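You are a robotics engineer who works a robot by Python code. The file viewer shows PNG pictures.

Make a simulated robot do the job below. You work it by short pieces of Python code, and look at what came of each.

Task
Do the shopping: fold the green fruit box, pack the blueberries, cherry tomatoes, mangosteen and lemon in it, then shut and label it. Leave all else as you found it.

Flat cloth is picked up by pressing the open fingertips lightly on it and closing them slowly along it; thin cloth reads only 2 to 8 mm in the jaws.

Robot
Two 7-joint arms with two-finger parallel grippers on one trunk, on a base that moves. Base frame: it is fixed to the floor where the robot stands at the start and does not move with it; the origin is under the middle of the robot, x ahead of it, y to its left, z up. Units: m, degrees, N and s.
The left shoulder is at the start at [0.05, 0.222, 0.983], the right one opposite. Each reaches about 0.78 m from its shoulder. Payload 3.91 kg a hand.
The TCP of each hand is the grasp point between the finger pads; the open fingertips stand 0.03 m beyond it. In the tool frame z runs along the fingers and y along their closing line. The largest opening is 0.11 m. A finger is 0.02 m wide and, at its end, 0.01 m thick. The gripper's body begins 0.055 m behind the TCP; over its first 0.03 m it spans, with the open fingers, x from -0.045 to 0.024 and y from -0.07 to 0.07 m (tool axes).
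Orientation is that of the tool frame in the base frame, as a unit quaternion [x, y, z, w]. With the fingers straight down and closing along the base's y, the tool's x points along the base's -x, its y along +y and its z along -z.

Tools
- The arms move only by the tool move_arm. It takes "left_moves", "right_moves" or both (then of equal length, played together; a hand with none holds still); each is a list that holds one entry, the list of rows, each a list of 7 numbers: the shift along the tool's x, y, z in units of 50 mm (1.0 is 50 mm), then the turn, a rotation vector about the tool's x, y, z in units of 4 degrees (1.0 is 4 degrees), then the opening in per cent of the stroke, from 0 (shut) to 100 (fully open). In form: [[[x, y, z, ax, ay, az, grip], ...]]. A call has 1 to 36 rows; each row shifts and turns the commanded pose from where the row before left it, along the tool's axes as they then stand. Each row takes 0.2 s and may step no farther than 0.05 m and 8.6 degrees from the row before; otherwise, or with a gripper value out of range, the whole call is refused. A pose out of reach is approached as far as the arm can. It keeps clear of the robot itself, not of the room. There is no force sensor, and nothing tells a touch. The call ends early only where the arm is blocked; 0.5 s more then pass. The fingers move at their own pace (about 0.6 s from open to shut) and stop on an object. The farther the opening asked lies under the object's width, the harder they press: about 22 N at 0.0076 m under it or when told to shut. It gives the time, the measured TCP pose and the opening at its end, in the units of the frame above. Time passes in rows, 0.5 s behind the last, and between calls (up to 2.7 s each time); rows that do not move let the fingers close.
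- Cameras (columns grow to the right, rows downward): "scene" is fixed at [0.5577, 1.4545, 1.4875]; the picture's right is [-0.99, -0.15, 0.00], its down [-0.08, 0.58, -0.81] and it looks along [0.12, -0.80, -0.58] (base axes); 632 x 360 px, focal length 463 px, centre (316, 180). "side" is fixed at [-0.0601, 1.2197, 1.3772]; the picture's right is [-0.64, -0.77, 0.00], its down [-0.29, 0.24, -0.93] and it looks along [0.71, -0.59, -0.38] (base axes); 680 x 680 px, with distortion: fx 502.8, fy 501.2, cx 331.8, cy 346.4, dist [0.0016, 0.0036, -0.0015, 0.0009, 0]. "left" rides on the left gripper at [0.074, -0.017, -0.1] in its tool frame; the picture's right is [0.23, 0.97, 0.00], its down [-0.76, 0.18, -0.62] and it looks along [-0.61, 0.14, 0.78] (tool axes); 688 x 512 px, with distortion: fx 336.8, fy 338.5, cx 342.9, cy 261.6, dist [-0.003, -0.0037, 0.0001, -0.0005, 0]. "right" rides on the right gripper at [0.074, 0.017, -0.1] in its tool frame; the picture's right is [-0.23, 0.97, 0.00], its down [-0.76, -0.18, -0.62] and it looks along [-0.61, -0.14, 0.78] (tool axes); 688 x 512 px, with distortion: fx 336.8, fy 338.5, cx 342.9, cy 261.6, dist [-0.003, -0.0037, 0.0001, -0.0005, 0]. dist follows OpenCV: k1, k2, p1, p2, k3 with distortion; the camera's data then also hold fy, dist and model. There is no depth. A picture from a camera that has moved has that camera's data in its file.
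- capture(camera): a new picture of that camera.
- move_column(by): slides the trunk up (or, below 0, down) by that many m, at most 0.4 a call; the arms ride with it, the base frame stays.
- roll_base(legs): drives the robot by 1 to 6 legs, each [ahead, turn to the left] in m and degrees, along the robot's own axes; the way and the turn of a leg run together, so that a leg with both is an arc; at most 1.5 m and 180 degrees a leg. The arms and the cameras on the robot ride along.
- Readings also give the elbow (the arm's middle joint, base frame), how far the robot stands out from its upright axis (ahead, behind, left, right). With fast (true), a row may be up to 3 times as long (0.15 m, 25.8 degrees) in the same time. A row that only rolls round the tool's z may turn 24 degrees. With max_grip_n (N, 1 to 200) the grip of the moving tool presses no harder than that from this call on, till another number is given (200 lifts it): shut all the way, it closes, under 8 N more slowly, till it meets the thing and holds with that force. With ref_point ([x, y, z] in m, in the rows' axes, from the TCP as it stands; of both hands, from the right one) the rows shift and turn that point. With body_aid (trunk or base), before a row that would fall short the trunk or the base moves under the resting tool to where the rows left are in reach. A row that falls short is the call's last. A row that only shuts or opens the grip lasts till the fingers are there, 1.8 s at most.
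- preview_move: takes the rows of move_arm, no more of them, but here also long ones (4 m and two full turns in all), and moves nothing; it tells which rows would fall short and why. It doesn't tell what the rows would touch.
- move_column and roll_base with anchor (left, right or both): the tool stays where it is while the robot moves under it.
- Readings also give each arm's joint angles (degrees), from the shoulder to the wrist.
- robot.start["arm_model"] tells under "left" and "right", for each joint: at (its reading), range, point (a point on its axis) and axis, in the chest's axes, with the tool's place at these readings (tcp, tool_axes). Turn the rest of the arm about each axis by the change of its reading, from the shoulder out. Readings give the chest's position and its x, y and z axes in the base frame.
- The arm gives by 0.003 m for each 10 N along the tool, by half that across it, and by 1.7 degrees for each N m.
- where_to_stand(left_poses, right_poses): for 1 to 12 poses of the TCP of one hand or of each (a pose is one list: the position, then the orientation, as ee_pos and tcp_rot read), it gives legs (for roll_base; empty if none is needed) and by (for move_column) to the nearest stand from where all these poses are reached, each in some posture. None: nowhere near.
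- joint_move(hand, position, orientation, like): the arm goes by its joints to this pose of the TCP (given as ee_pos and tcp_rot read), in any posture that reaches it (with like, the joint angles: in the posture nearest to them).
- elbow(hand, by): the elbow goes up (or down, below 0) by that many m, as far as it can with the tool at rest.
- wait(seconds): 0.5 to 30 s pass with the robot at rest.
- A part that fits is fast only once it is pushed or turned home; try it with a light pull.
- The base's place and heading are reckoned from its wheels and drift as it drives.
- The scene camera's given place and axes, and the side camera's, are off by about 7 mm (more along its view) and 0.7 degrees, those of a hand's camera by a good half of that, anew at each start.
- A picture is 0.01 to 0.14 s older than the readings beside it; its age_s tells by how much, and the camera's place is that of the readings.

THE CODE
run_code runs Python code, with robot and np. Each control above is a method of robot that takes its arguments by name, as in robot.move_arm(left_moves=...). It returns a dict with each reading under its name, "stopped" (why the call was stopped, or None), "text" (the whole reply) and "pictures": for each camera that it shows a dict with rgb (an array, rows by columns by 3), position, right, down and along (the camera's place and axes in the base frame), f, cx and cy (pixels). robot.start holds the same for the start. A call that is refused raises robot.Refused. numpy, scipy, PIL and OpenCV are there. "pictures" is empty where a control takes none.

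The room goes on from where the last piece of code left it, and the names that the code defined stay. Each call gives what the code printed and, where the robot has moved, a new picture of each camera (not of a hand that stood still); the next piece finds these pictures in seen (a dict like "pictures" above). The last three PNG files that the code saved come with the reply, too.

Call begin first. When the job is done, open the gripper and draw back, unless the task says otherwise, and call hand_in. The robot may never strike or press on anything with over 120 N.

Request:
begin()

```text
The code runs in /workdir/runs/start0.
time: 0.0
left_ee_pos: [0.1696, 0.5494, 1.0511]
left_tcp_rot: [0.0, 1.0, 0.001, 0.0]
left_gripper_width: 0.11
left_joint angles: [145.4, 4.5, 80.9, 92.3, 34.8, 89.5, 78.6]
left_elbow: [0.2163, 0.2666, 1.2304]
right_ee_pos: [0.3401, 0.0215, 1.0922]
right_tcp_rot: [0.0, 1.0, 0.0, 0.0]
right_gripper_width: 0.1099
right_joint angles: [122.8, 5.6, -71.7, 77.3, -59.7, 115.2, -96.0]
right_elbow: [0.2967, -0.2312, 1.1491]
trunk travel left (down, up): [-0.225, 0.257]
robot x, y, heading: [-0.0014, -0.0005, -0.1]
stands out: [0.386, 0.293, 0.621, 0.298]
chest position: [-0.0004, -0.0004, 0.9832]
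chest axes: [[1.0, 0.0, 0.0], [0.0, 1.0, 0.0], [0.0, 0.0, 1.0]]
at 0 s; pictures: scene, right, left, side
```

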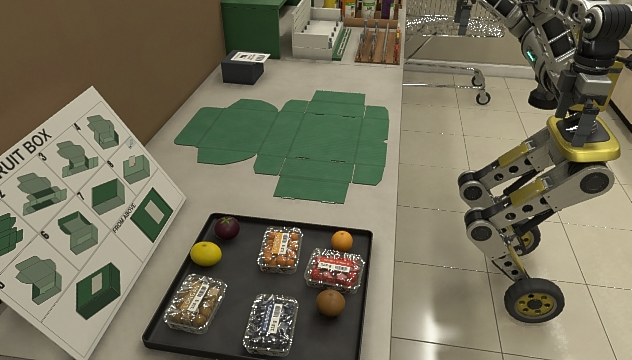

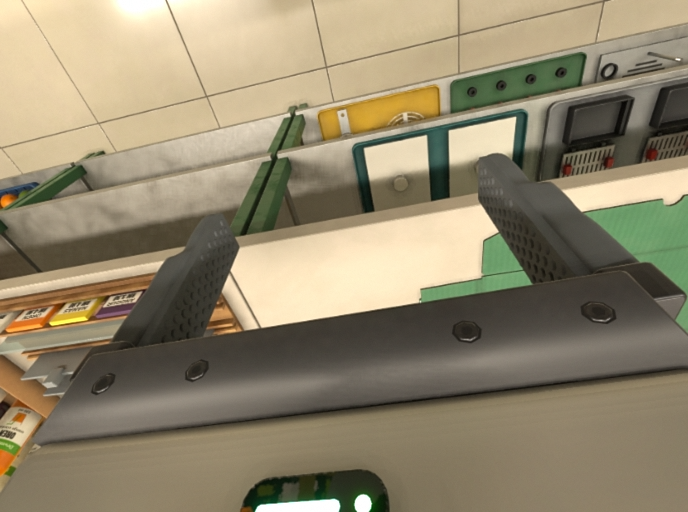

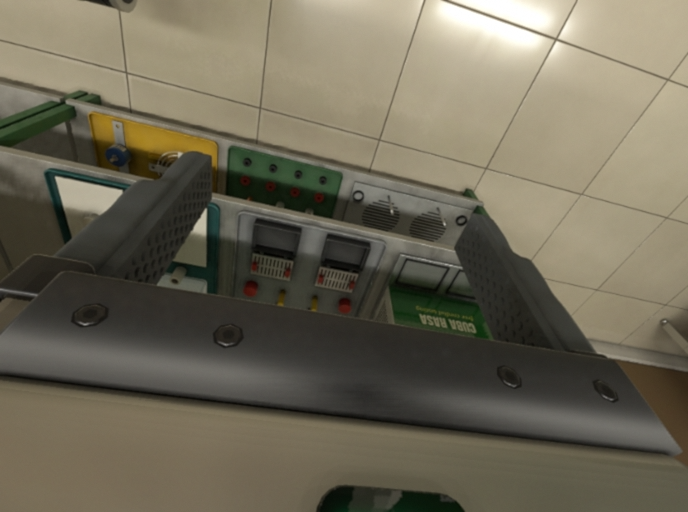

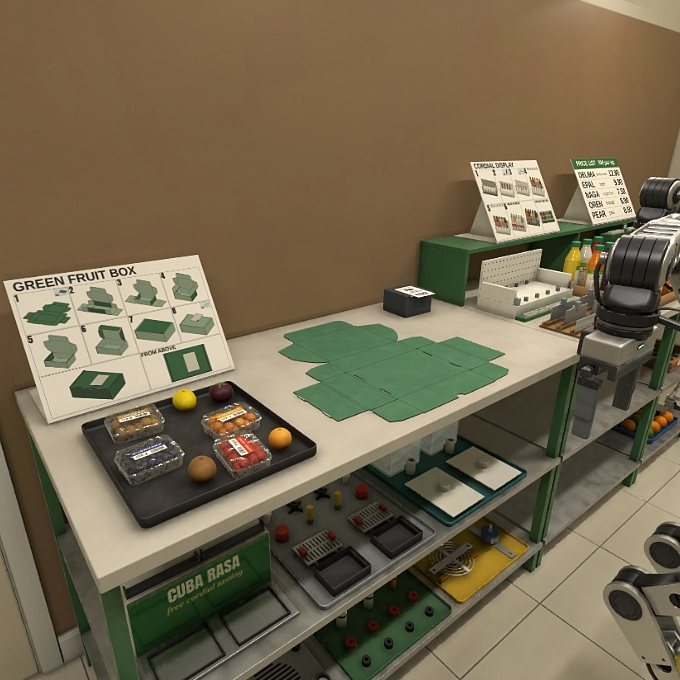

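```python
from PIL import Image
import cv2, json
s=robot.start
print(s.keys())
print(s['text'])
print(s['arm_model'])
for k,p in s['pictures'].items():
    print(k,{a:(b if a!='rgb' else b.shape) for a,b in p.items()})
def crop(p,box,sc,name):
    rgb=p['rgb'] if isinstance(p,dict) else p
    im=Image.fromarray(rgb.astype(np.uint8)).crop(box)
    im=im.resize((int(im.width*sc),int(im.height*sc)),Image.LANCZOS); im.save(name)
crop(s['pictures']['side'],(0,240,250,430),5,'a.png')
crop(s['pictures']['scene'],(0,70,200,360),4,'b.png')
crop(s['pictures']['scene'],(150,40,420,220),5,'c.png')
```

```text
dict_keys(['stopped', 'text', 'time', 'left_ee_pos', 'left_tcp_rot', 'left_gripper_width', 'left_joint angles', 'left_elbow', 'right_ee_pos', 'right_tcp_rot', 'right_gripper_width', 'right_joint angles', 'right_elbow', 'trunk travel left (down, up)', 'robot x, y, heading', 'stands out', 'chest position', 'chest axes', 'pictures', 'arm_model'])
time: 0.0
left_ee_pos: [0.1696, 0.5494, 1.0511]
left_tcp_rot: [0.0, 1.0, 0.001, 0.0]
left_gripper_width: 0.11
left_joint angles: [145.4, 4.5, 80.9, 92.3, 34.8, 89.5, 78.6]
left_elbow: [0.2163, 0.2666, 1.2304]
right_ee_pos: [0.3401, 0.0215, 1.0922]
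right_tcp_rot: [0.0, 1.0, 0.0, 0.0]
right_gripper_width: 0.1099
right_joint angles: [122.8, 5.6, -71.7, 77.3, -59.7, 115.2, -96.0]
right_elbow: [0.2967, -0.2312, 1.1491]
trunk travel left (down, up): [-0.225, 0.257]
robot x, y, heading: [-0.0014, -0.0005, -0.1]
stands out: [0.386, 0.293, 0.621, 0.298]
chest position: [-0.0004, -0.0004, 0.9832]
chest axes: [[1.0, 0.0, 0.0], [0.0, 1.0, 0.0], [0.0, 0.0, 1.0]]
{'left': {'at': [145.42, 4.51, 80.93, 92.29, 34.83, 89.46, 78.6], 'range': [[-66.0, 170.0], [-23.0, 147.0], [-147.0, 147.0], [2.0, 144.0], [-164.0, 164.0], [-115.0, 115.0], [-172.0, 172.0]], 'point': [[0.05, 0.1578, 0.0], [0.05, 0.2222, 0.0], [0.1005, 0.2293, 0.0733], [0.2149, 0.2654, 0.2448], [0.208, 0.3581, 0.2605], [0.1695, 0.5501, 0.2591], [0.1695, 0.5502, 0.2041]], 'axis': [[0.0, -1.0, 0.0], [-0.8234, 0.0, 0.5675], [-0.5658, -0.0787, -0.8208], [-0.806, -0.1571, 0.5706], [0.1964, -0.9805, 0.0074], [-0.9805, -0.1964, -0.0006], [-0.0002, -0.0022, 1.0]], 'slides': [False, False, False, False, False, False, False], 'tcp': [0.1695, 0.5505, 0.0691], 'tool_axes': [[-1.0, 0.0012, -0.0002], [0.0012, 1.0, 0.0022], [0.0002, 0.0022, -1.0]]}, 'right': {'at': [122.84, 5.59, -71.69, 77.26, -59.66, 115.16, -95.96], 'range': [[-66.0, 170.0], [-23.0, 147.0], [-147.0, 147.0], [2.0, 144.0], [-164.0, 164.0], [-115.0, 115.0], [-172.0, 172.0]], 'point': [[0.05, -0.1578, 0.0], [0.05, -0.2222, 0.0], [0.1247, -0.2309, 0.0482], [0.297, -0.2323, 0.1669], [0.3224, -0.1554, 0.2152], [0.3408, 0.0209, 0.2985], [0.3408, 0.0209, 0.2435]], 'axis': [[0.0, -1.0, 0.0], [0.5422, 0.0, -0.8402], [0.8362, -0.0974, 0.5397], [-0.5405, -0.3126, 0.7811], [0.094, 0.9002, 0.4253], [-0.9946, 0.1039, 0.0001], [-0.0001, 0.0001, -1.0]], 'slides': [False, False, False, False, False, False, False], 'tcp': [0.3408, 0.0209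, 0.1085], 'tool_axes': [[-1.0, 0.0001, 0.0001], [0.0001, 1.0, 0.0001], [-0.0001, 0.0001, -1.0]]}}
scene {'position': array([0.5577, 1.4545, 1.4875]), 'right': array([-0.9894, -0.1451,  0.    ]), 'down': array([-0.0845,  0.5766, -0.8127]), 'along': array([ 0.1179, -0.8041, -0.5827]), 'f': 462.6, 'cx': 316.0, 'cy': 180.0, 'age_s': 0.103, 'rgb': (360, 632, 3)}
right {'position': array([0.2671, 0.0381, 1.1923]), 'right': array([0.2283, 0.9736, 0.0013]), 'down': array([ 0.762 , -0.1794,  0.6222]), 'along': array([ 0.606 , -0.1411, -0.7828]), 'f': 336.8, 'cx': 342.9, 'cy': 261.6, 'fy': 338.5, 'dist': array([-0.003 , -0.0037,  0.0001, -0.0005,  0.    ]), 'model': 'radial', 'age_s': 0.1, 'rgb': (512, 688, 3)}
left {'position': array([0.096 , 0.5337, 1.1523]), 'right': array([-0.2263,  0.974 ,  0.0035]), 'down': array([0.7633, 0.1751, 0.6218]), 'along': array([ 0.6051,  0.1434, -0.7831]), 'f': 336.8, 'cx': 342.9, 'cy': 261.6, 'fy': 338.5, 'dist': array([-0.003 , -0.0037,  0.0001, -0.0005,  0.    ]), 'model': 'radial', 'age_s': 0.122, 'rgb': (512, 688, 3)}
side {'position': array([-0.0601,  1.2197,  1.3772]), 'right': array([-0.6364, -0.7714,  0.    ]), 'down': array([-0.2925,  0.2413, -0.9253]), 'along': array([ 0.7138, -0.5889, -0.3792]), 'f': 502.8, 'cx': 331.8, 'cy': 346.4, 'fy': 501.2, 'dist': array([ 0.0016,  0.0036, -0.0015,  0.0009,  0.    ]), 'model': 'radial', 'age_s': 0.091, 'rgb': (680, 680, 3)}
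at 0 s; pictures: a.png, b.png, c.png
```

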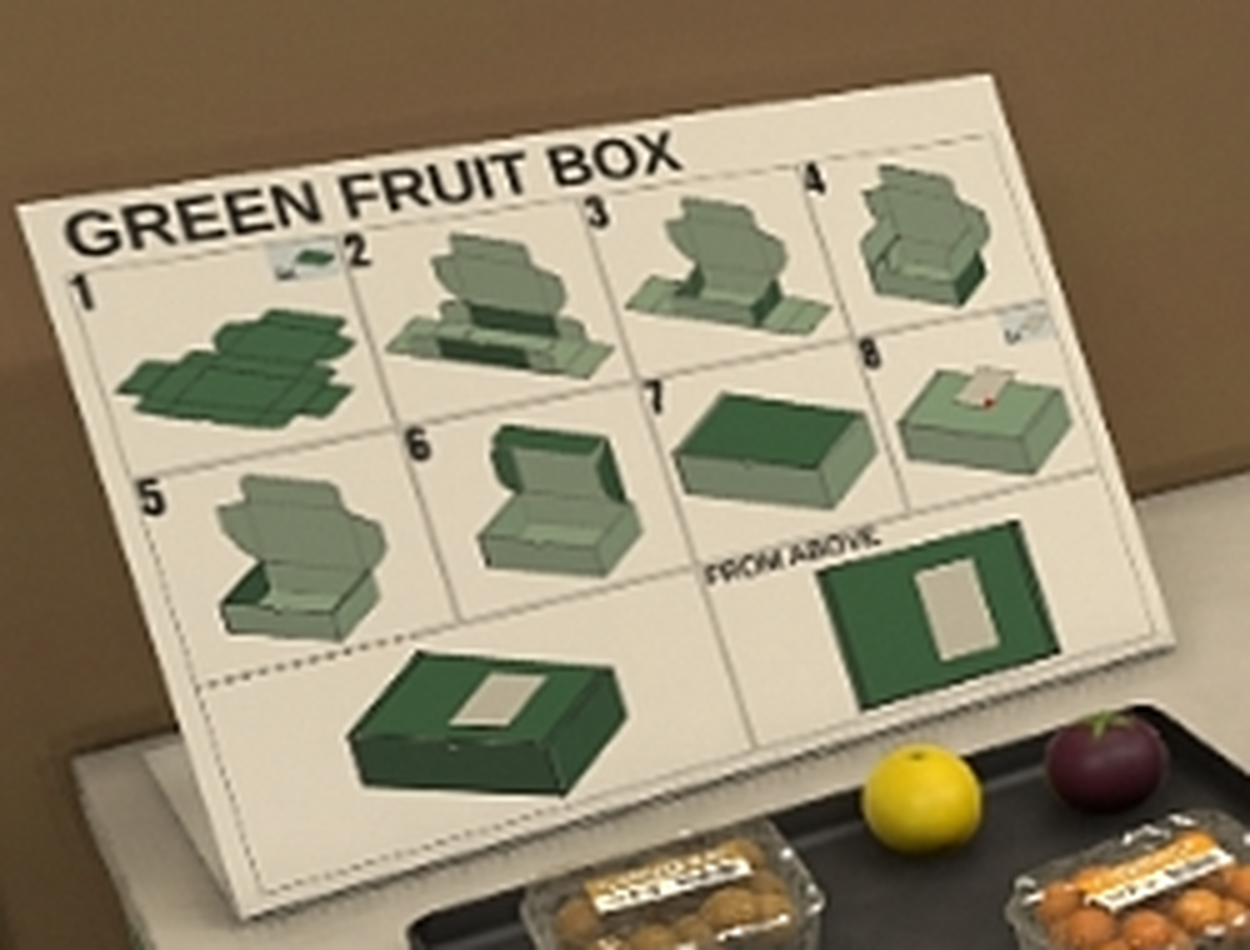

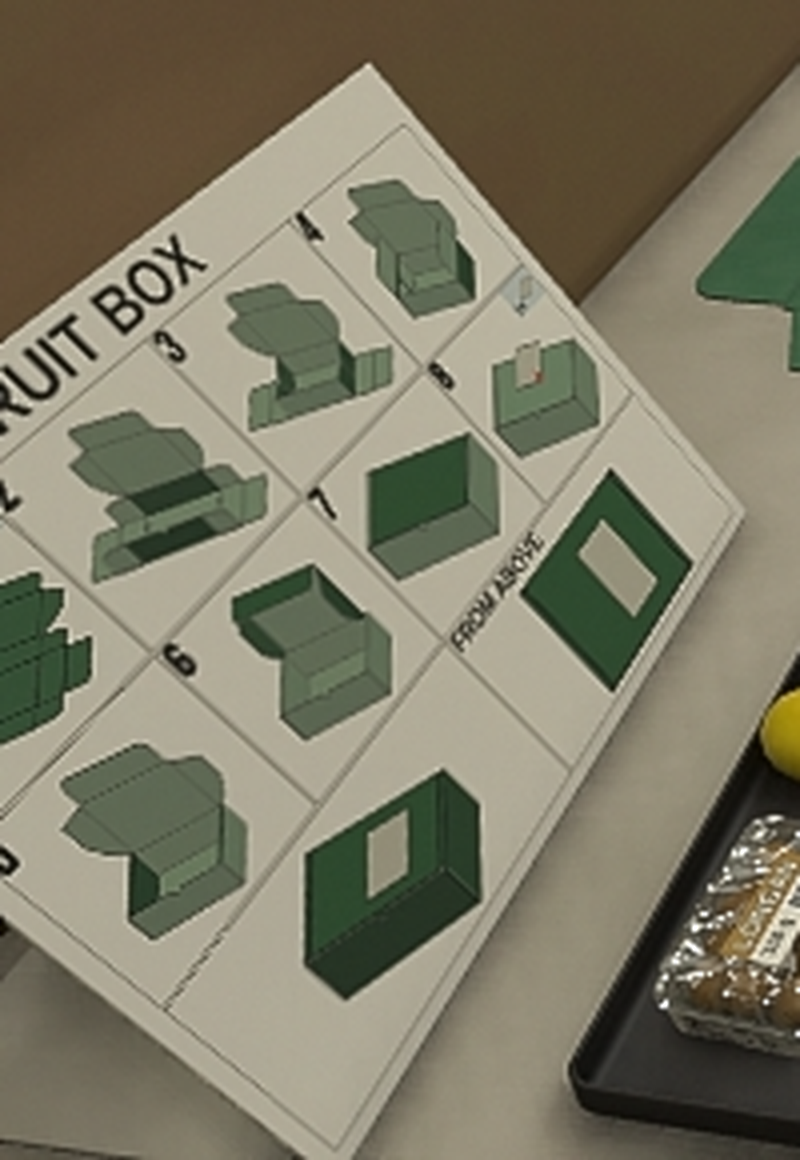

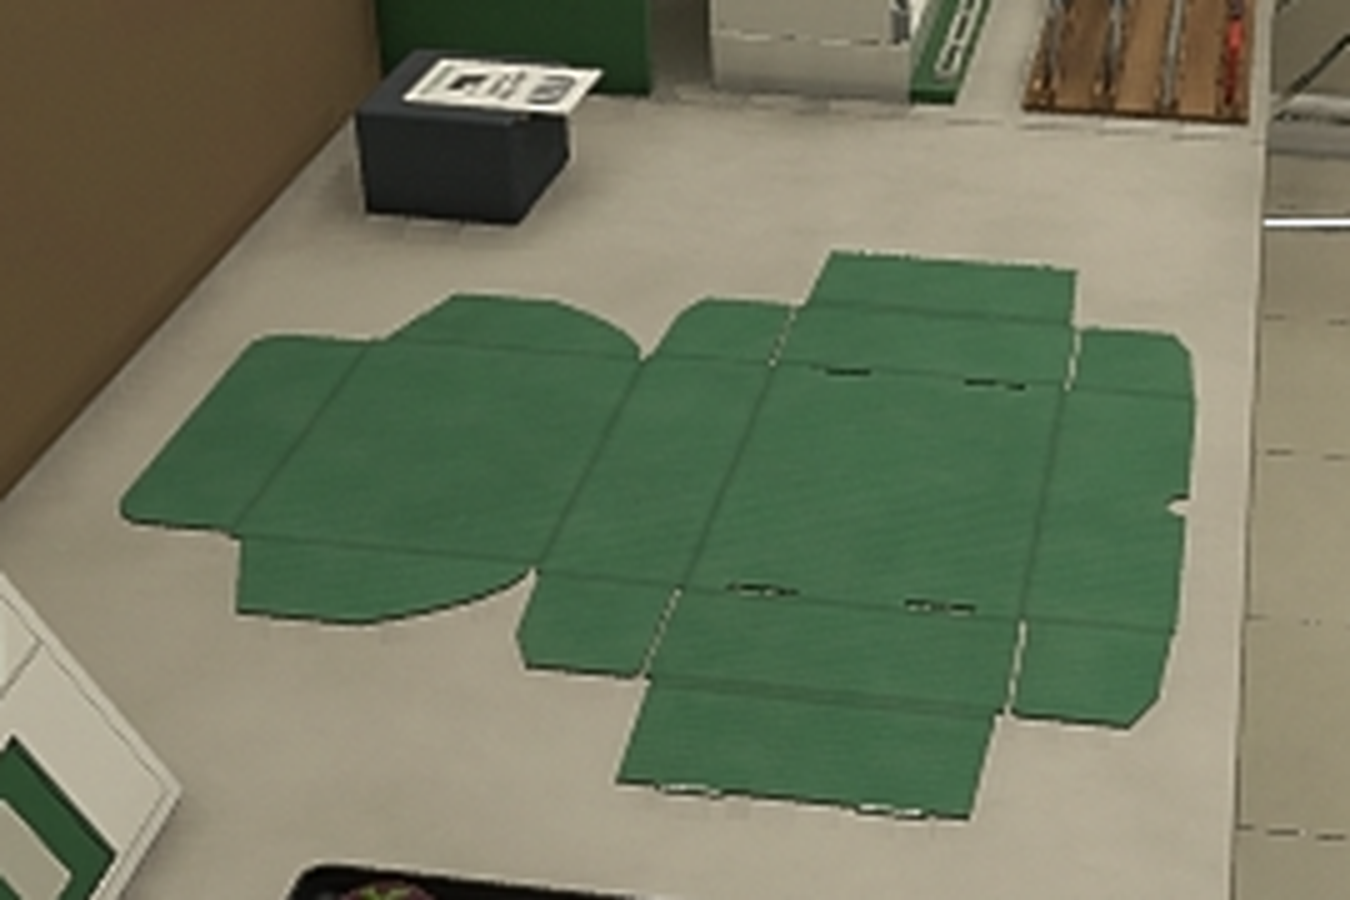

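```python
from scipy.spatial.transform import Rotation as Rot
np.set_printoptions(precision=4,suppress=True,linewidth=160)
def ray(p,uv):
    u,v=uv
    f=p['f']; fy=p.get('fy',f)
    K=np.array([[f,0,p['cx']],[0,fy,p['cy']],[0,0,1.]])
    if 'dist' in p:
        x,y=cv2.undistortPoints(np.array([[[u,v]]],float),K,np.array(p['dist'],float))[0,0]
    else: x,y=(u-p['cx'])/f,(v-p['cy'])/fy
    d=x*np.array(p['right'])+y*np.array(p['down'])+np.array(p['along'])
    return np.array(p['position'],float),d/np.linalg.norm(d)
def onz(p,uv,z):
    o,d=ray(p,uv); return o+d*(z-o[2])/d[2]
def proj(p,X):
    X=np.atleast_2d(np.array(X,float))-np.array(p['position'])
    c=np.stack([X@np.array(p['right']),X@np.array(p['down']),X@np.array(p['along'])],1)
    x=c[:,0]/c[:,2]; y=c[:,1]/c[:,2]
    if 'dist' in p:
        k1,k2,p1,p2,k3=p['dist']; r2=x*x+y*y; r2c=np.minimum(r2,3)
        g=1+k1*r2c+k2*r2c**2+k3*r2c**3
        x,y=x*g+2*p1*x*y+p2*(r2+2*x*x), y*g+p1*(r2+2*y*y)+2*p2*x*y
    return np.stack([p['f']*x+p['cx'],p.get('fy',p['f'])*y+p['cy']],1)
def tri(obs):
    A=np.zeros((3,3));b=np.zeros(3);rs=[]
    for p,uv in obs:
        o,d=ray(p,uv);M=np.eye(3)-np.outer(d,d);A+=M;b+=M@o;rs.append((o,M))
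    X=np.linalg.solve(A,b)
    return X,[float(np.linalg.norm(M@(X-o))) for o,M in rs]
crop(s['pictures']['side'],(260,270,520,440),5,'a.png')
P0=s['pictures']
def ortho(p,z,x0,x1,y0,y1,res=0.001,name=None,grid=0.05):
    # top view: up = +x, left = +y
    xs=np.arange(x1,x0,-res); ys=np.arange(y1,y0,-res)
    XX,YY=np.meshgrid(xs,ys,indexing='ij')
    uv=proj(p,np.stack([XX.ravel(),YY.ravel(),np.full(XX.size,z)],1)).reshape(len(xs),len(ys),2).astype(np.float32)
    im=cv2.remap(p['rgb'].astype(np.uint8),uv[...,0],uv[...,1],cv2.INTER_CUBIC)
    im=np.ascontiguousarray(im)
    if grid:
        for x in np.arange(np.ceil(x0/grid)*grid,x1,grid):
            r=int(round((x1-x)/res)); cv2.line(im,(0,r),(12,r),(255,255,0),1); cv2.putText(im,'%.2f'%x,(14,r+4),0,0.4,(255,255,0),1)
            for y in np.arange(np.ceil(y0/grid)*grid,y1,grid):
                c=int(round((y1-y)/res)); cv2.circle(im,(c,r),1,(255,0,0),-1)
        for y in np.arange(np.ceil(y0/grid)*grid,y1,grid):
            c=int(round((y1-y)/res)); cv2.line(im,(c,0),(c,12),(255,255,0),1); cv2.putText(im,'%.2f'%y,(c-15,24),0,0.4,(255,255,0),1)
    if name: Image.fromarray(im).save(name)
    return im
```

```text
at 0 s; pictures: a.png
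```

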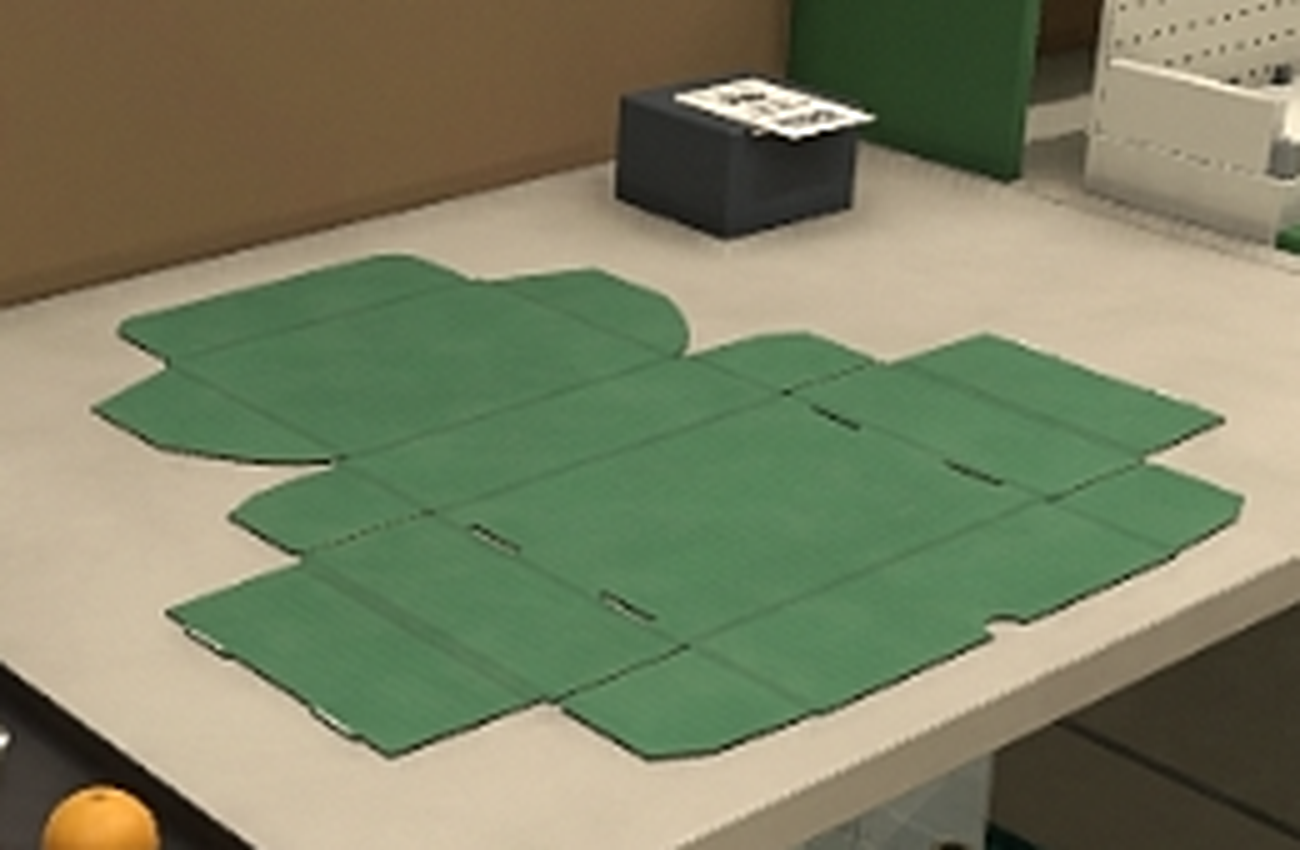

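```python
sc=P0['scene'];sd=P0['side']
def S(x,y): return (150+x/5-0.5,40+y/5-0.5)
def D(x,y): return (260+x/5-0.5,270+y/5-0.5)
pts={'baseFL':(S(1023,619),D(690,646)),'baseBL':(S(681,587),D(430,513)),'baseFR':(S(1067,389),D(1048,500)),'baseBR':(S(772,365),D(785,393)),
'innerLF':(S(970,818),D(390,757)),'innerLB':(S(617,780),D(165,612)),'innerRF':(S(1077,270),D(1225,419)),'innerRB':(S(832,252),D(987,335)),
'lidL':(S(535,570),D(335,460)),'lidR':(S(642,360),D(685,356)),'lidFL':(S(238,535),D(168,365)),'lidFR':(S(378,342),D(478,282)),
'notch':(S(1168,507),D(995,619)),'labFL':(S(575,112),D(797,138)),'labFR':(S(603,70),D(875,119)),'labBL':(S(403,100),D(674,97)),'labBR':(S(440,58),D(755,79)),
'dispFLb':(S(520,222),D(725,238)),'dispFRb':(S(570,155),D(853,205)),'dispBLb':(S(367,210),D(617,198))}
for k,(a,b) in pts.items():
    X,e=tri([(sc,a),(sd,b)]); print(k,X,np.round(e,4))
```

```text
baseFL [0.6034 0.486  0.8494] [0.002 0.002]
baseBL [0.7775 0.486  0.8516] [0.0014 0.0014]
baseFR [0.5971 0.237  0.8486] [0.0023 0.0023]
baseBR [0.7731 0.233  0.8491] [0.0023 0.0023]
innerLF [0.6141 0.6496 0.85  ] [0.002 0.002]
innerLB [0.7746 0.6469 0.8511] [0.0018 0.0018]
innerRF [0.6009 0.0765 0.8487] [0.0012 0.0012]
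innerRB [0.7607 0.0718 0.8483] [0.0011 0.0011]
lidL [0.8541 0.4837 0.8531] [0.0013 0.0013]
lidR [0.8538 0.2272 0.8442] [0.0029 0.0029]
lidFL [1.0171 0.4721 0.8524] [0.0012 0.0012]
lidFR [1.0136 0.2418 0.8498] [0.0011 0.0011]
notch [0.5347 0.3612 0.8479] [0.003 0.003]
labFL [0.933  0.0483 0.9239] [0.0006 0.0006]
labFR [ 0.9312 -0.0249  0.9241] [0.0005 0.0005]
labBL [1.0534 0.0334 0.9206] [0.0016 0.0016]
labBR [ 1.05   -0.0422  0.9212] [0.0008 0.0008]
dispFLb [0.9706 0.0672 0.8526] [0.0001 0.0001]
dispFRb [ 0.9656 -0.052   0.8512] [0. 0.]
dispBLb [1.0796 0.0559 0.8496] [0.0003 0.0003]
at 0 s; pictures: none, as the robot has not moved
```

```python
ortho(sc,0.85,0.42,1.2,-0.15,1.25,0.001,'a.png');ortho(sd,0.85,0.42,1.2,-0.15,1.25,0.001,'b.png')
```

```text
at 0 s; pictures: a.png, b.png
```

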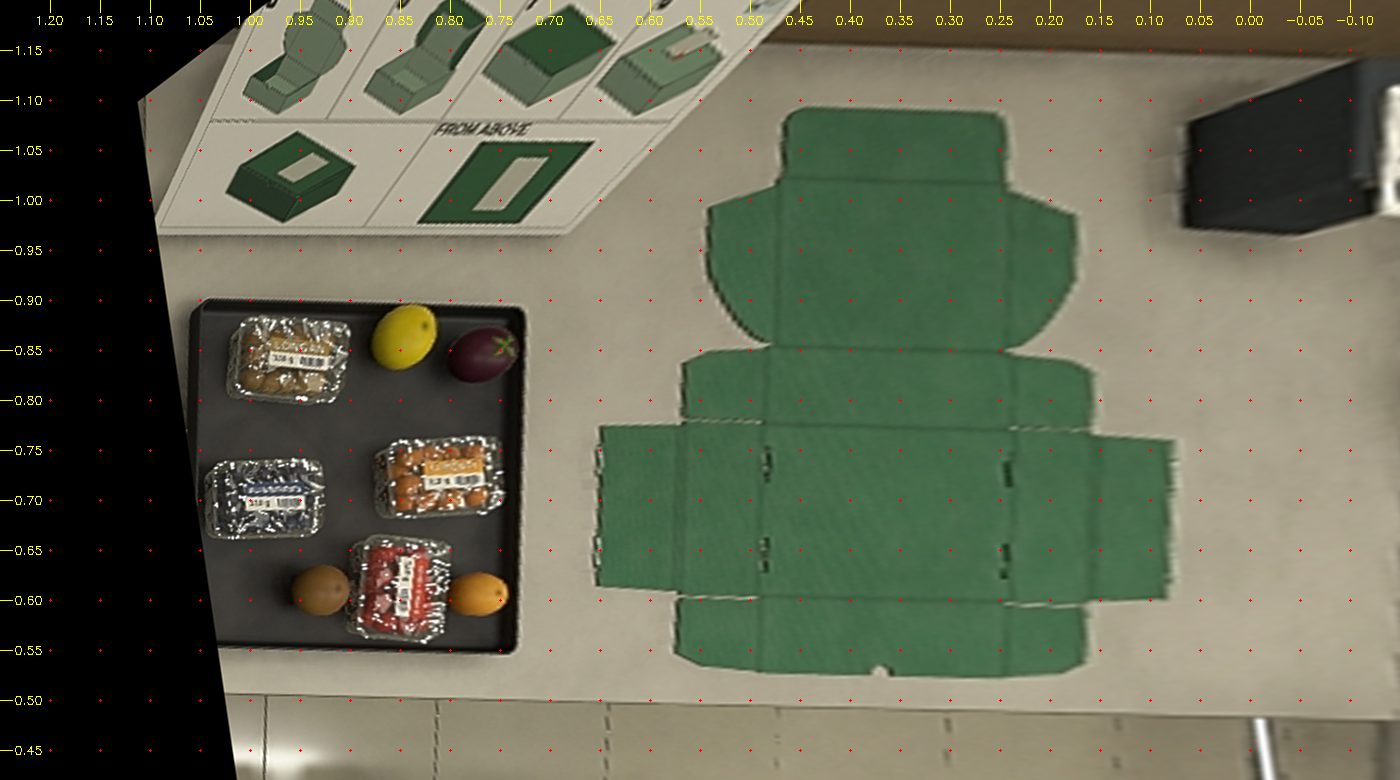

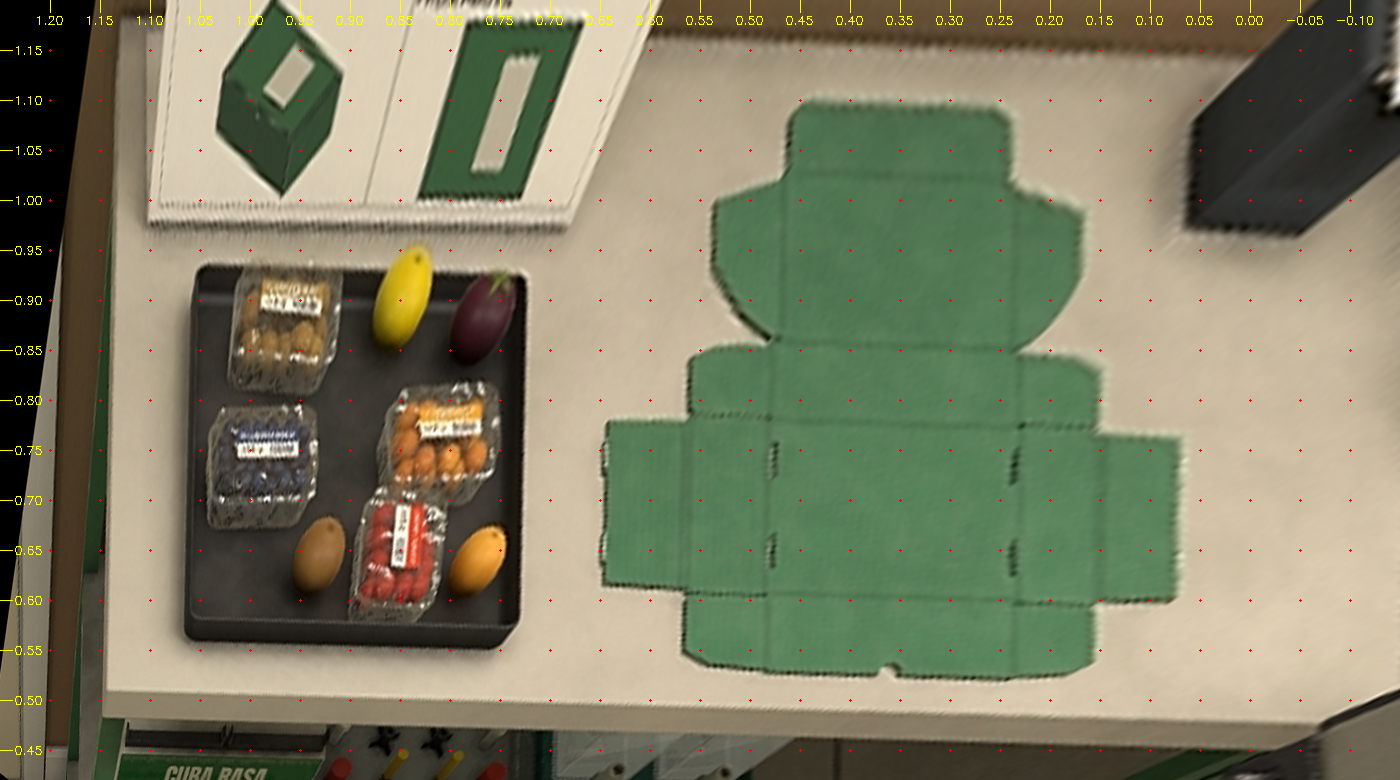

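```python
print(tri([(sc,(477,222)),(sd,(628,592))]),tri([(sc,(471,187)),(sd,(668,547))]))
ST={'r':s}
GR={'left':100.,'right':100.}
def upd(r):
    ST['r']=r; return r
def pose(h):
    r=ST['r']; return np.array(r[h+'_ee_pos'],float),Rot.from_quat(r[h+'_tcp_rot'])
def show(r=None):
    r=r or ST['r']
    print('t',r['time'],'stopped',r['stopped'],'base',r['robot x, y, heading'],'chest',r['chest position'],'out',r['stands out'])
    for h in('left','right'):
        R=Rot.from_quat(r[h+'_tcp_rot']).as_matrix()
        print(' ',h,np.array(r[h+'_ee_pos']),'z',np.round(R[:,2],3),'y',np.round(R[:,1],3),'w',r[h+'_gripper_width'],'J',r[h+'_joint angles'],'elb',r[h+'_elbow'])
r=upd(robot.move_column(by=0.2)); show(); print(r['text'])
```

```text
(array([0.1711, 0.133 , 0.402 ]), [0.0031643313237632005, 0.0031643313237631906]) (array([ 0.1645, -0.0908,  0.3997]), [0.0013045579482209467, 0.0013045579482207571])
t 2.9 stopped None base [-0.0014, -0.0005, -0.1] chest [-0.0012, 0.0009, 1.1811] out [0.386, 0.293, 0.621, 0.298]
  left [0.1696 0.5508 1.2518] z [ 0.     0.002 -1.   ] y [0.    1.    0.002] w 0.11 J [145.5, 4.5, 80.9, 92.0, 34.7, 89.7, 78.7] elb [0.2159, 0.2647, 1.4284]
  right [0.3412 0.0209 1.291 ] z [ 0.  0. -1.] y [0. 1. 0.] w 0.1099 J [123.0, 5.5, -71.6, 77.0, -59.6, 115.3, -96.0] elb [0.2956, -0.2324, 1.3462]
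time: 2.9
left_ee_pos: [0.1696, 0.5508, 1.2518]
left_tcp_rot: [0.0, 1.0, 0.001, 0.0]
left_gripper_width: 0.11
left_joint angles: [145.5, 4.5, 80.9, 92.0, 34.7, 89.7, 78.7]
left_elbow: [0.2159, 0.2647, 1.4284]
right_ee_pos: [0.3412, 0.0209, 1.291]
right_tcp_rot: [0.0, 1.0, 0.0, 0.0]
right_gripper_width: 0.1099
right_joint angles: [123.0, 5.5, -71.6, 77.0, -59.6, 115.3, -96.0]
right_elbow: [0.2956, -0.2324, 1.3462]
trunk travel left (down, up): [-0.425, 0.057]
robot x, y, heading: [-0.0014, -0.0005, -0.1]
stands out: [0.386, 0.293, 0.621, 0.298]
chest position: [-0.0012, 0.0009, 1.1811]
chest axes: [[1.0, 0.0, -0.0002], [0.0, 1.0, -0.0001], [0.0002, 0.0001, 1.0]]
at 3 s; pictures: scene, right, left, side
```

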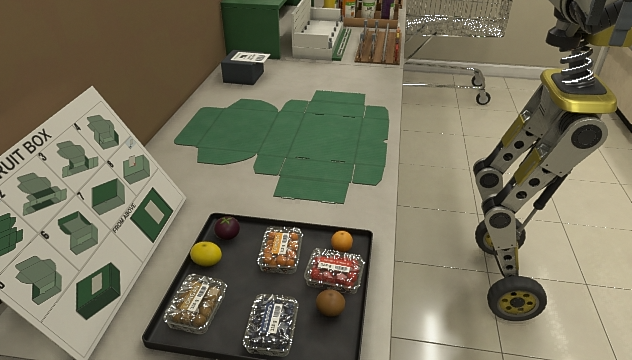

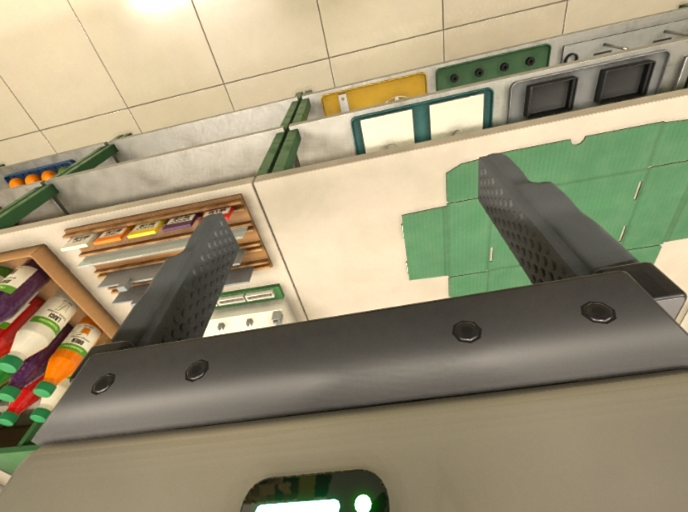

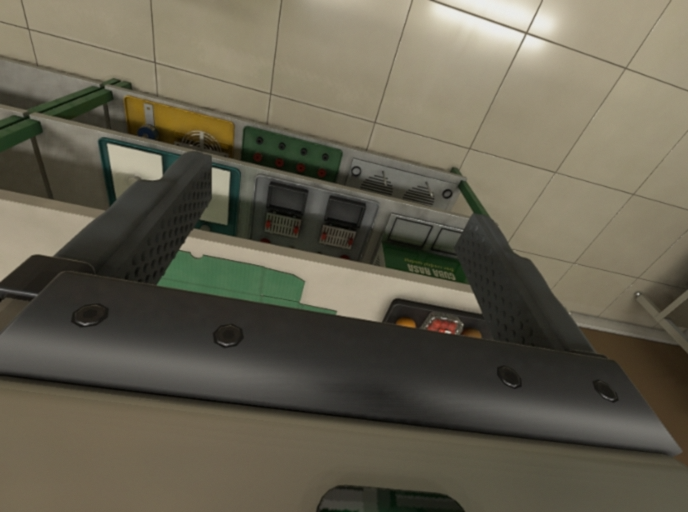

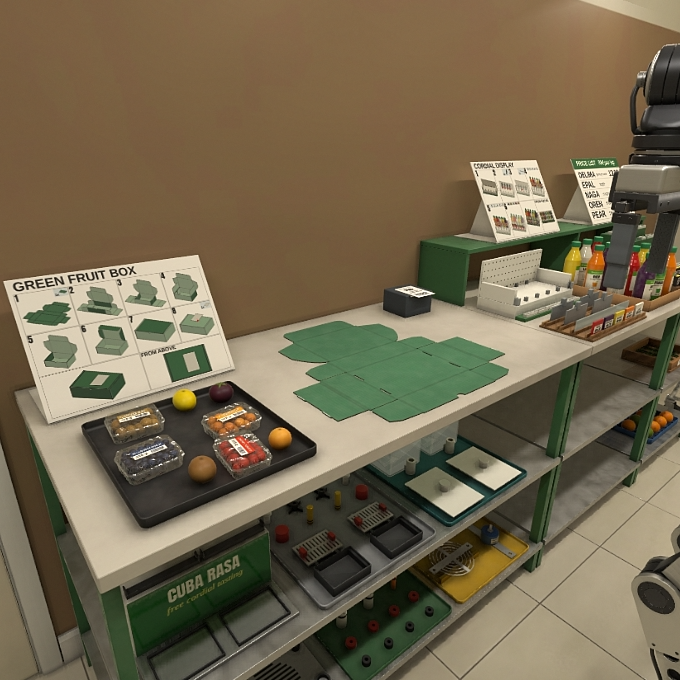

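```python
r=upd(robot.roll_base(legs=[[0,60],[0.416,0],[0,-60]])); show()
```

```text
t 11.1 stopped None base [0.2091, 0.3766, 1.3] chest [0.2072, 0.3725, 1.1803] out [0.386, 0.293, 0.62, 0.298]
  left [0.3635 0.927  1.2527] z [-0.     0.002 -1.   ] y [-0.024  1.     0.002] w 0.11 J [145.5, 4.5, 80.7, 91.9, 34.8, 89.9, 78.6] elb [0.4164, 0.6445, 1.425]
  right [0.5467 0.4026 1.2908] z [ 0.  0. -1.] y [-0.026  1.     0.   ] w 0.1099 J [123.0, 5.5, -71.6, 76.9, -59.6, 115.4, -96.1] elb [0.5098, 0.1524, 1.3494]
at 11 s; pictures: scene, right, left, side
```

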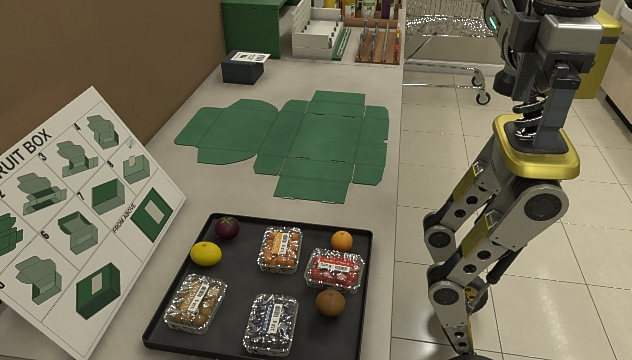

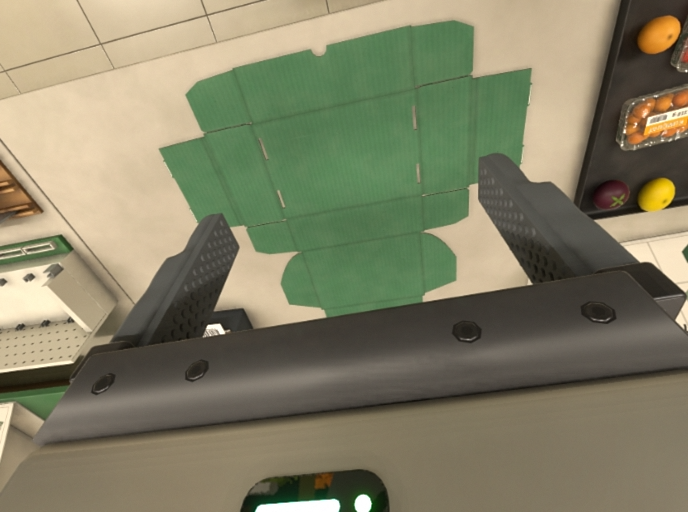

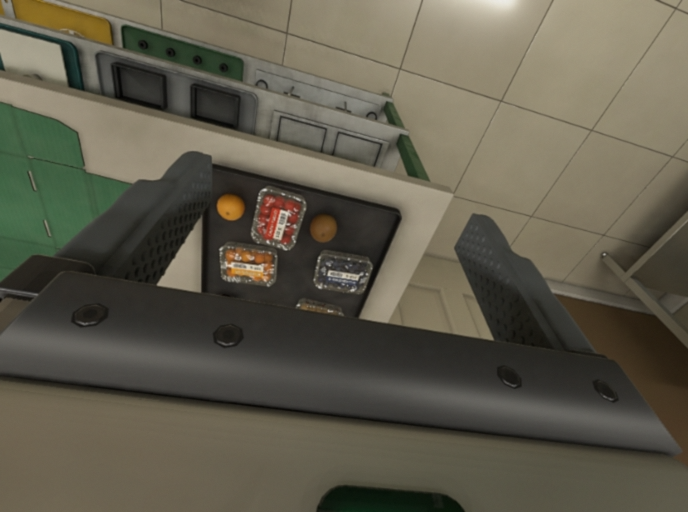

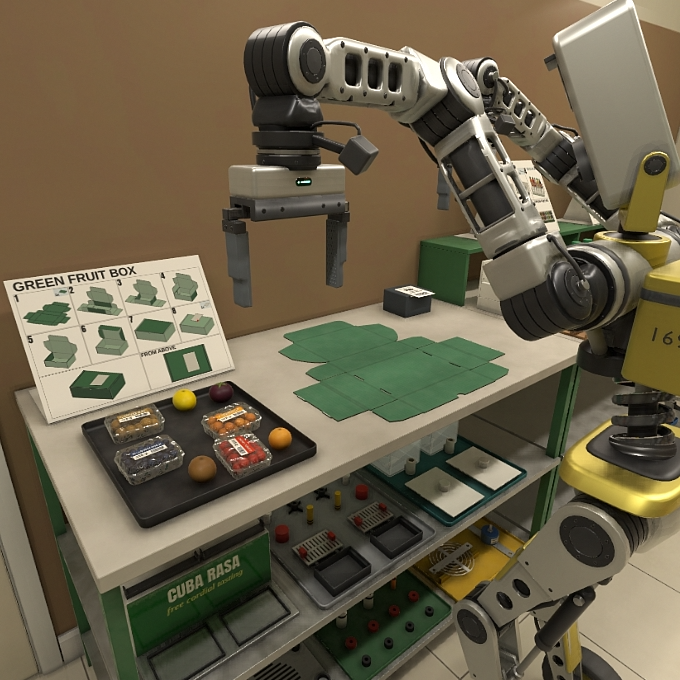

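```python
from scipy.spatial.transform import Slerp
from scipy.optimize import least_squares
AM=s['arm_model']
def fk(h,q,chest=None):
    m=AM[h]; R=np.eye(3); t=np.zeros(3); pts=[]
    for i in range(7):
        p=np.array(m['point'][i]); a=np.array(m['axis'][i]); a=a/np.linalg.norm(a)
        pts.append(R@p+t)
        Ri=Rot.from_rotvec(a*np.radians(q[i]-m['at'][i])).as_matrix()
        t=t+R@(p-Ri@p); R=R@Ri
    tcp=R@np.array(m['tcp'])+t; RT=R@np.array(m['tool_axes']).T
    if chest is None:
        r=ST['r']; chest=(np.array(r['chest position']),np.array(r['chest axes']).T)
    c,C=chest
    return C@tcp+c,C@RT,[C@p+c for p in pts]
for h in('left','right'):
    print(fk(h,ST['r'][h+'_joint angles'])[:2])
def RZY(z,y):
    z=np.array(z,float);z/=np.linalg.norm(z);y=np.array(y,float);y=y-z*(y@z);y/=np.linalg.norm(y)
    return Rot.from_matrix(np.stack([np.cross(y,z),y,z],1))
DOWN=RZY([0,0,-1],[0,1,0])
def Rx(a): return Rot.from_euler('x',a,degrees=True)
def Ry(a): return Rot.from_euler('y',a,degrees=True)
def Rz(a): return Rot.from_euler('z',a,degrees=True)
CMD={h:pose(h) for h in('left','right')}
def sync(*hs):
    for h in (hs or('left','right')): CMD[h]=pose(h)
def mkrows(paths,v=0.03,w=7.0):
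    # paths: {hand:[(pos,R,grip),...]} same length, None entries hold
    n=max(len(p) for p in paths.values()); cur={h:(CMD[h][0].copy(),CMD[h][1],GR[h]) for h in paths}
    rows={h:[] for h in paths}; poses={h:[] for h in paths}
    for i in range(n):
        tg={};k=1
        for h,p in paths.items():
            e=p[i] if i<len(p) and p[i] is not None else (None,None,None)
            e=list(e)+[None]*(3-len(e))
            P=cur[h][0] if e[0] is None else np.array(e[0],float); R=cur[h][1] if e[1] is None else e[1]; g=cur[h][2] if e[2] is None else e[2]
            tg[h]=(P,R,g)
            k=max(k,int(np.ceil(np.linalg.norm(P-cur[h][0])/v-1e-6)),int(np.ceil(np.degrees((cur[h][1].inv()*R).magnitude())/w-1e-6)))
        for h in paths:
            P0_,R0,g0=cur[h];P,R,g=tg[h];rv=(R0.inv()*R).as_rotvec();pp,pr=P0_,R0
            for j in range(1,k+1):
                p=P0_+(P-P0_)*j/k; r_=R0*Rot.from_rotvec(rv*j/k); gg=g0+(g-g0)*j/k
                rows[h].append([float(x) for x in list(pr.inv().apply(p-pp)/0.05)+list(np.degrees(rv/k)/4)+[min(100,max(0,gg))]]); poses[h].append((p,r_,gg)); pp,pr=p,r_
            cur[h]=tg[h]
    return rows,poses
def mv(left=None,right=None,v=0.03,w=7.0,quiet=False,**kw):
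    paths={h:p for h,p in(('left',left),('right',right)) if p is not None}
    rows,poses=mkrows(paths,v,w); n=len(next(iter(rows.values()))); ok=True
    for a in range(0,n,36):
        r=upd(robot.move_arm(**{h+'_moves':[rows[h][a:a+36]] for h in rows},**kw))
        for h in rows:
            p,R,g=poses[h][min(a+36,n)-1]; CMD[h]=(p,R); GR[h]=g
        err={h:(pose(h)[0]-CMD[h][0],np.degrees((pose(h)[1]*CMD[h][1].inv()).as_rotvec())) for h in rows}
        if r['stopped'] or any(np.linalg.norm(e[0])>0.015 or np.linalg.norm(e[1])>5 for e in err.values()):
            print('!!! STOP/ERR',r['stopped'],err); print(r['text']); sync(*rows); ok=False; break
    if not quiet:
        for h in rows: print(h,'pos',pose(h)[0],'err mm',np.round(err[h][0]*1000,1),'deg',np.round(err[h][1],1),'w',r[h+'_gripper_width'],'J',r[h+'_joint angles'])
    if not ok: raise RuntimeError('move fell short')
    return r
def pv(left=None,right=None,v=0.2,w=30):
    paths={h:p for h,p in(('left',left),('right',right)) if p is not None}
    rows,_=mkrows(paths,v,w)
    r=robot.preview_move(**{h+'_moves':[rows[h]] for h in rows}); print(r['text']); return r
def cap(c):
    r=robot.capture(camera=c); return r['pictures'][c]
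tg=[((0.72,0.86,1.15),Rz(0)*Ry(-55)*DOWN,100)]
pv(left=tg)
```

```text
(array([0.3629, 0.9269, 1.252 ]), array([[-0.9997, -0.023 ,  0.001 ],
       [-0.023 ,  0.9997,  0.0026],
       [-0.0012,  0.0026, -1.    ]]))
(array([0.5474, 0.4017, 1.2905]), array([[-0.9997, -0.025 , -0.0006],
       [-0.025 ,  0.9997, -0.    ],
       [ 0.0005, -0.    , -1.    ]]))
every row is in reach
at 11 s; pictures: scene, side
```

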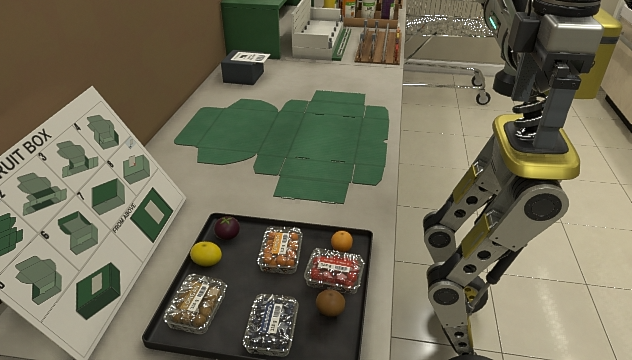

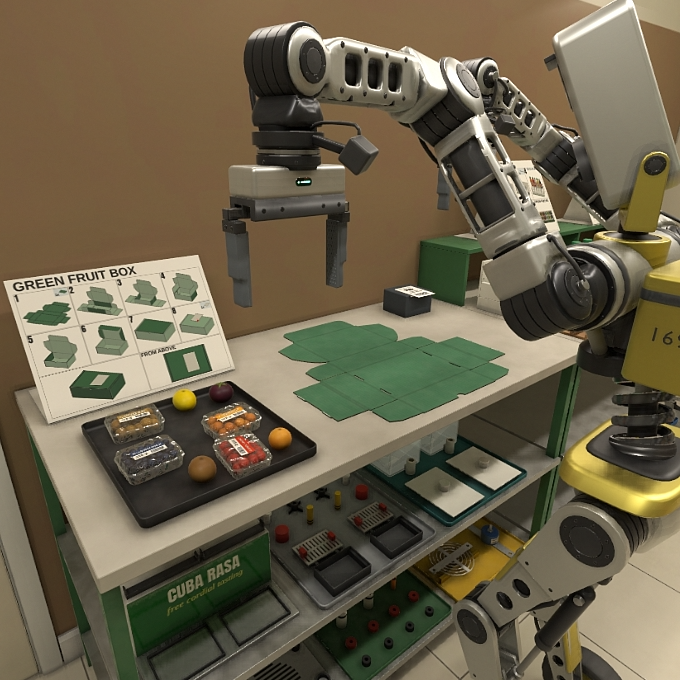

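```python
r=mv(left=[((0.62,0.87,1.2),Ry(-40)*DOWN,100),((0.86,0.87,1.08),Ry(-52)*DOWN,100)],v=0.04)
p=cap('left'); crop(p['rgb'][::-1,::-1],(60,170,660,512),2.4,'a.png')
```

```text
left pos [0.8607 0.8727 1.0791] err mm [ 0.7  2.7 -0.9] deg [-0.2  0.   0.1] w 0.11 J [110.2, 8.0, 126.1, 56.3, 104.7, 50.2, 99.1]
at 15 s; pictures: scene, left, side, a.png
```

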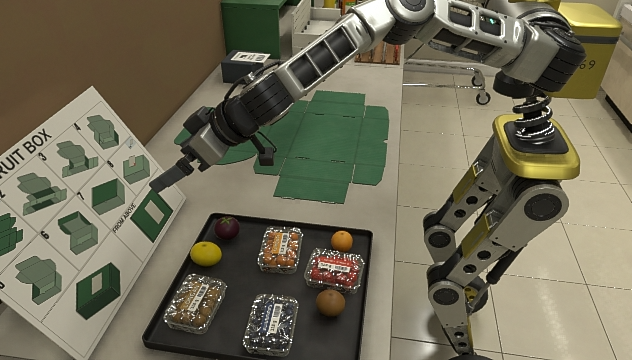

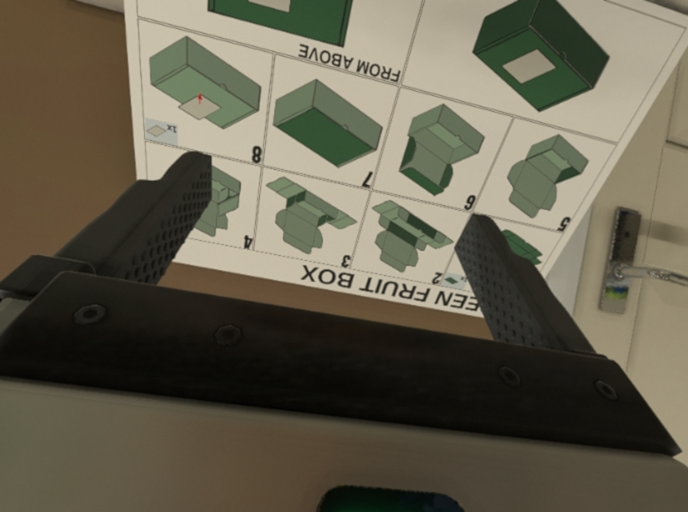

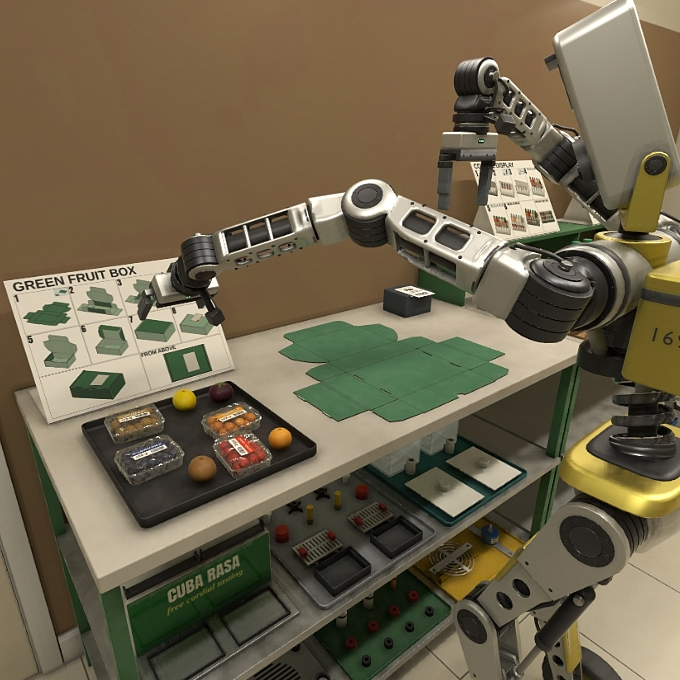

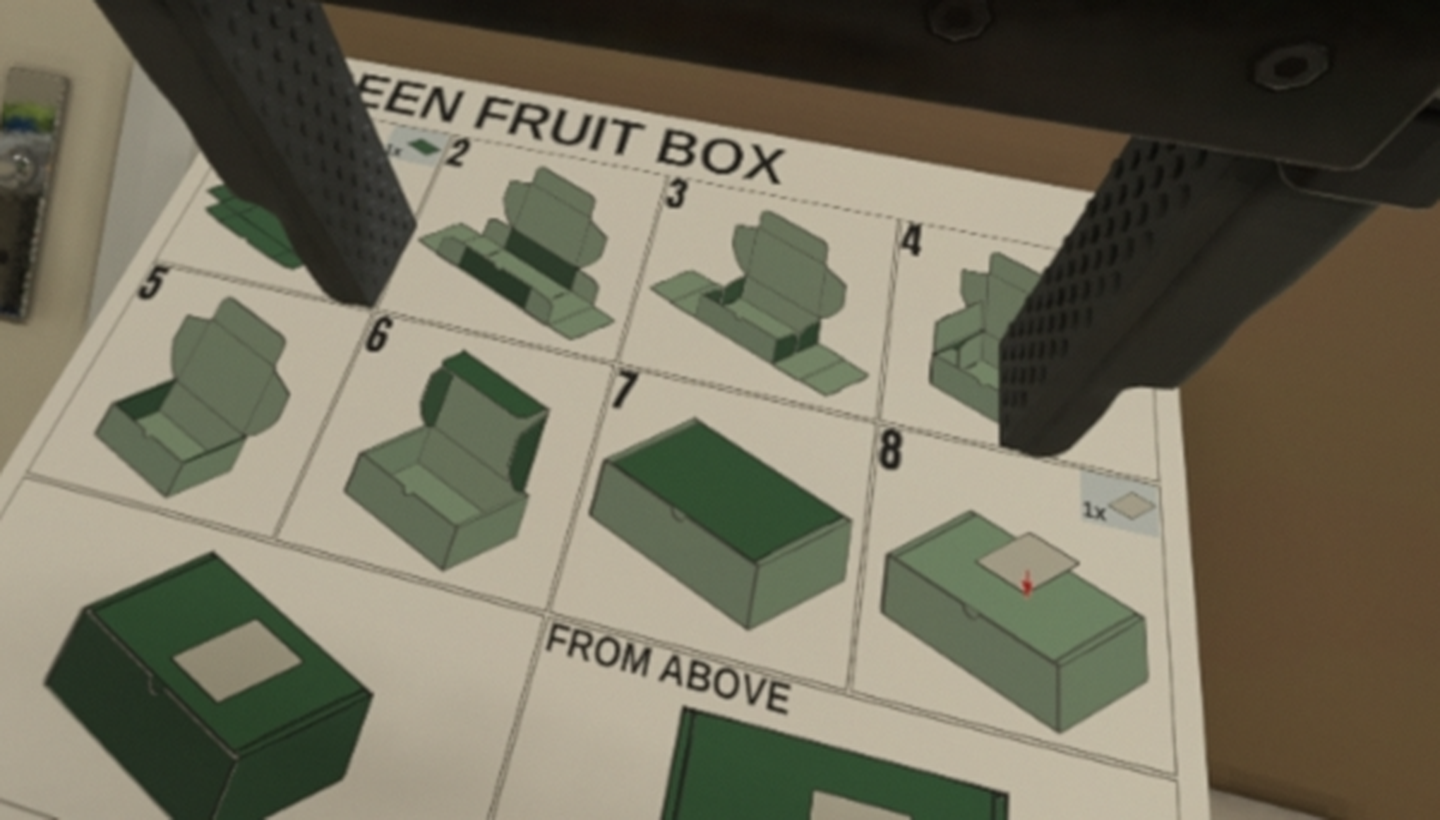

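```python
r=mv(left=[((0.86,0.80,1.06),Ry(-30)*DOWN,100)],v=0.04)
pcard=cap('left'); crop(pcard['rgb'][::-1,::-1],(60,170,660,512),2.4,'a.png')
r=mv(left=[((0.72,0.86,1.03),Ry(5)*DOWN,100)],v=0.04)
ptray1=cap('left'); crop(ptray1['rgb'][::-1,::-1],(60,170,660,512),2.4,'b.png')
r=mv(left=[((0.58,0.88,1.03),Ry(5)*DOWN,100)],v=0.04)
ptray2=cap('left'); crop(ptray2['rgb'][::-1,::-1],(60,170,660,512),2.4,'c.png')
```

```text
left pos [0.8592 0.8018 1.0585] err mm [-0.8  1.8 -1.5] deg [0.1 0.1 0. ] w 0.11 J [105.5, -0.4, 116.2, 46.9, 83.1, 61.4, 130.6]
left pos [0.7179 0.8603 1.0306] err mm [-2.1  0.3  0.6] deg [ 0.2  0.2 -0. ] w 0.11 J [103.2, 5.0, 109.4, 47.9, 62.3, 87.3, 129.5]
left pos [0.5809 0.8806 1.0326] err mm [0.9 0.6 2.6] deg [ 0.1 -0.1 -0.1] w 0.11 J [111.7, -3.2, 107.7, 88.4, 62.1, 76.1, 101.1]
at 18 s; pictures: scene, left, side, a.png, b.png, c.png
```

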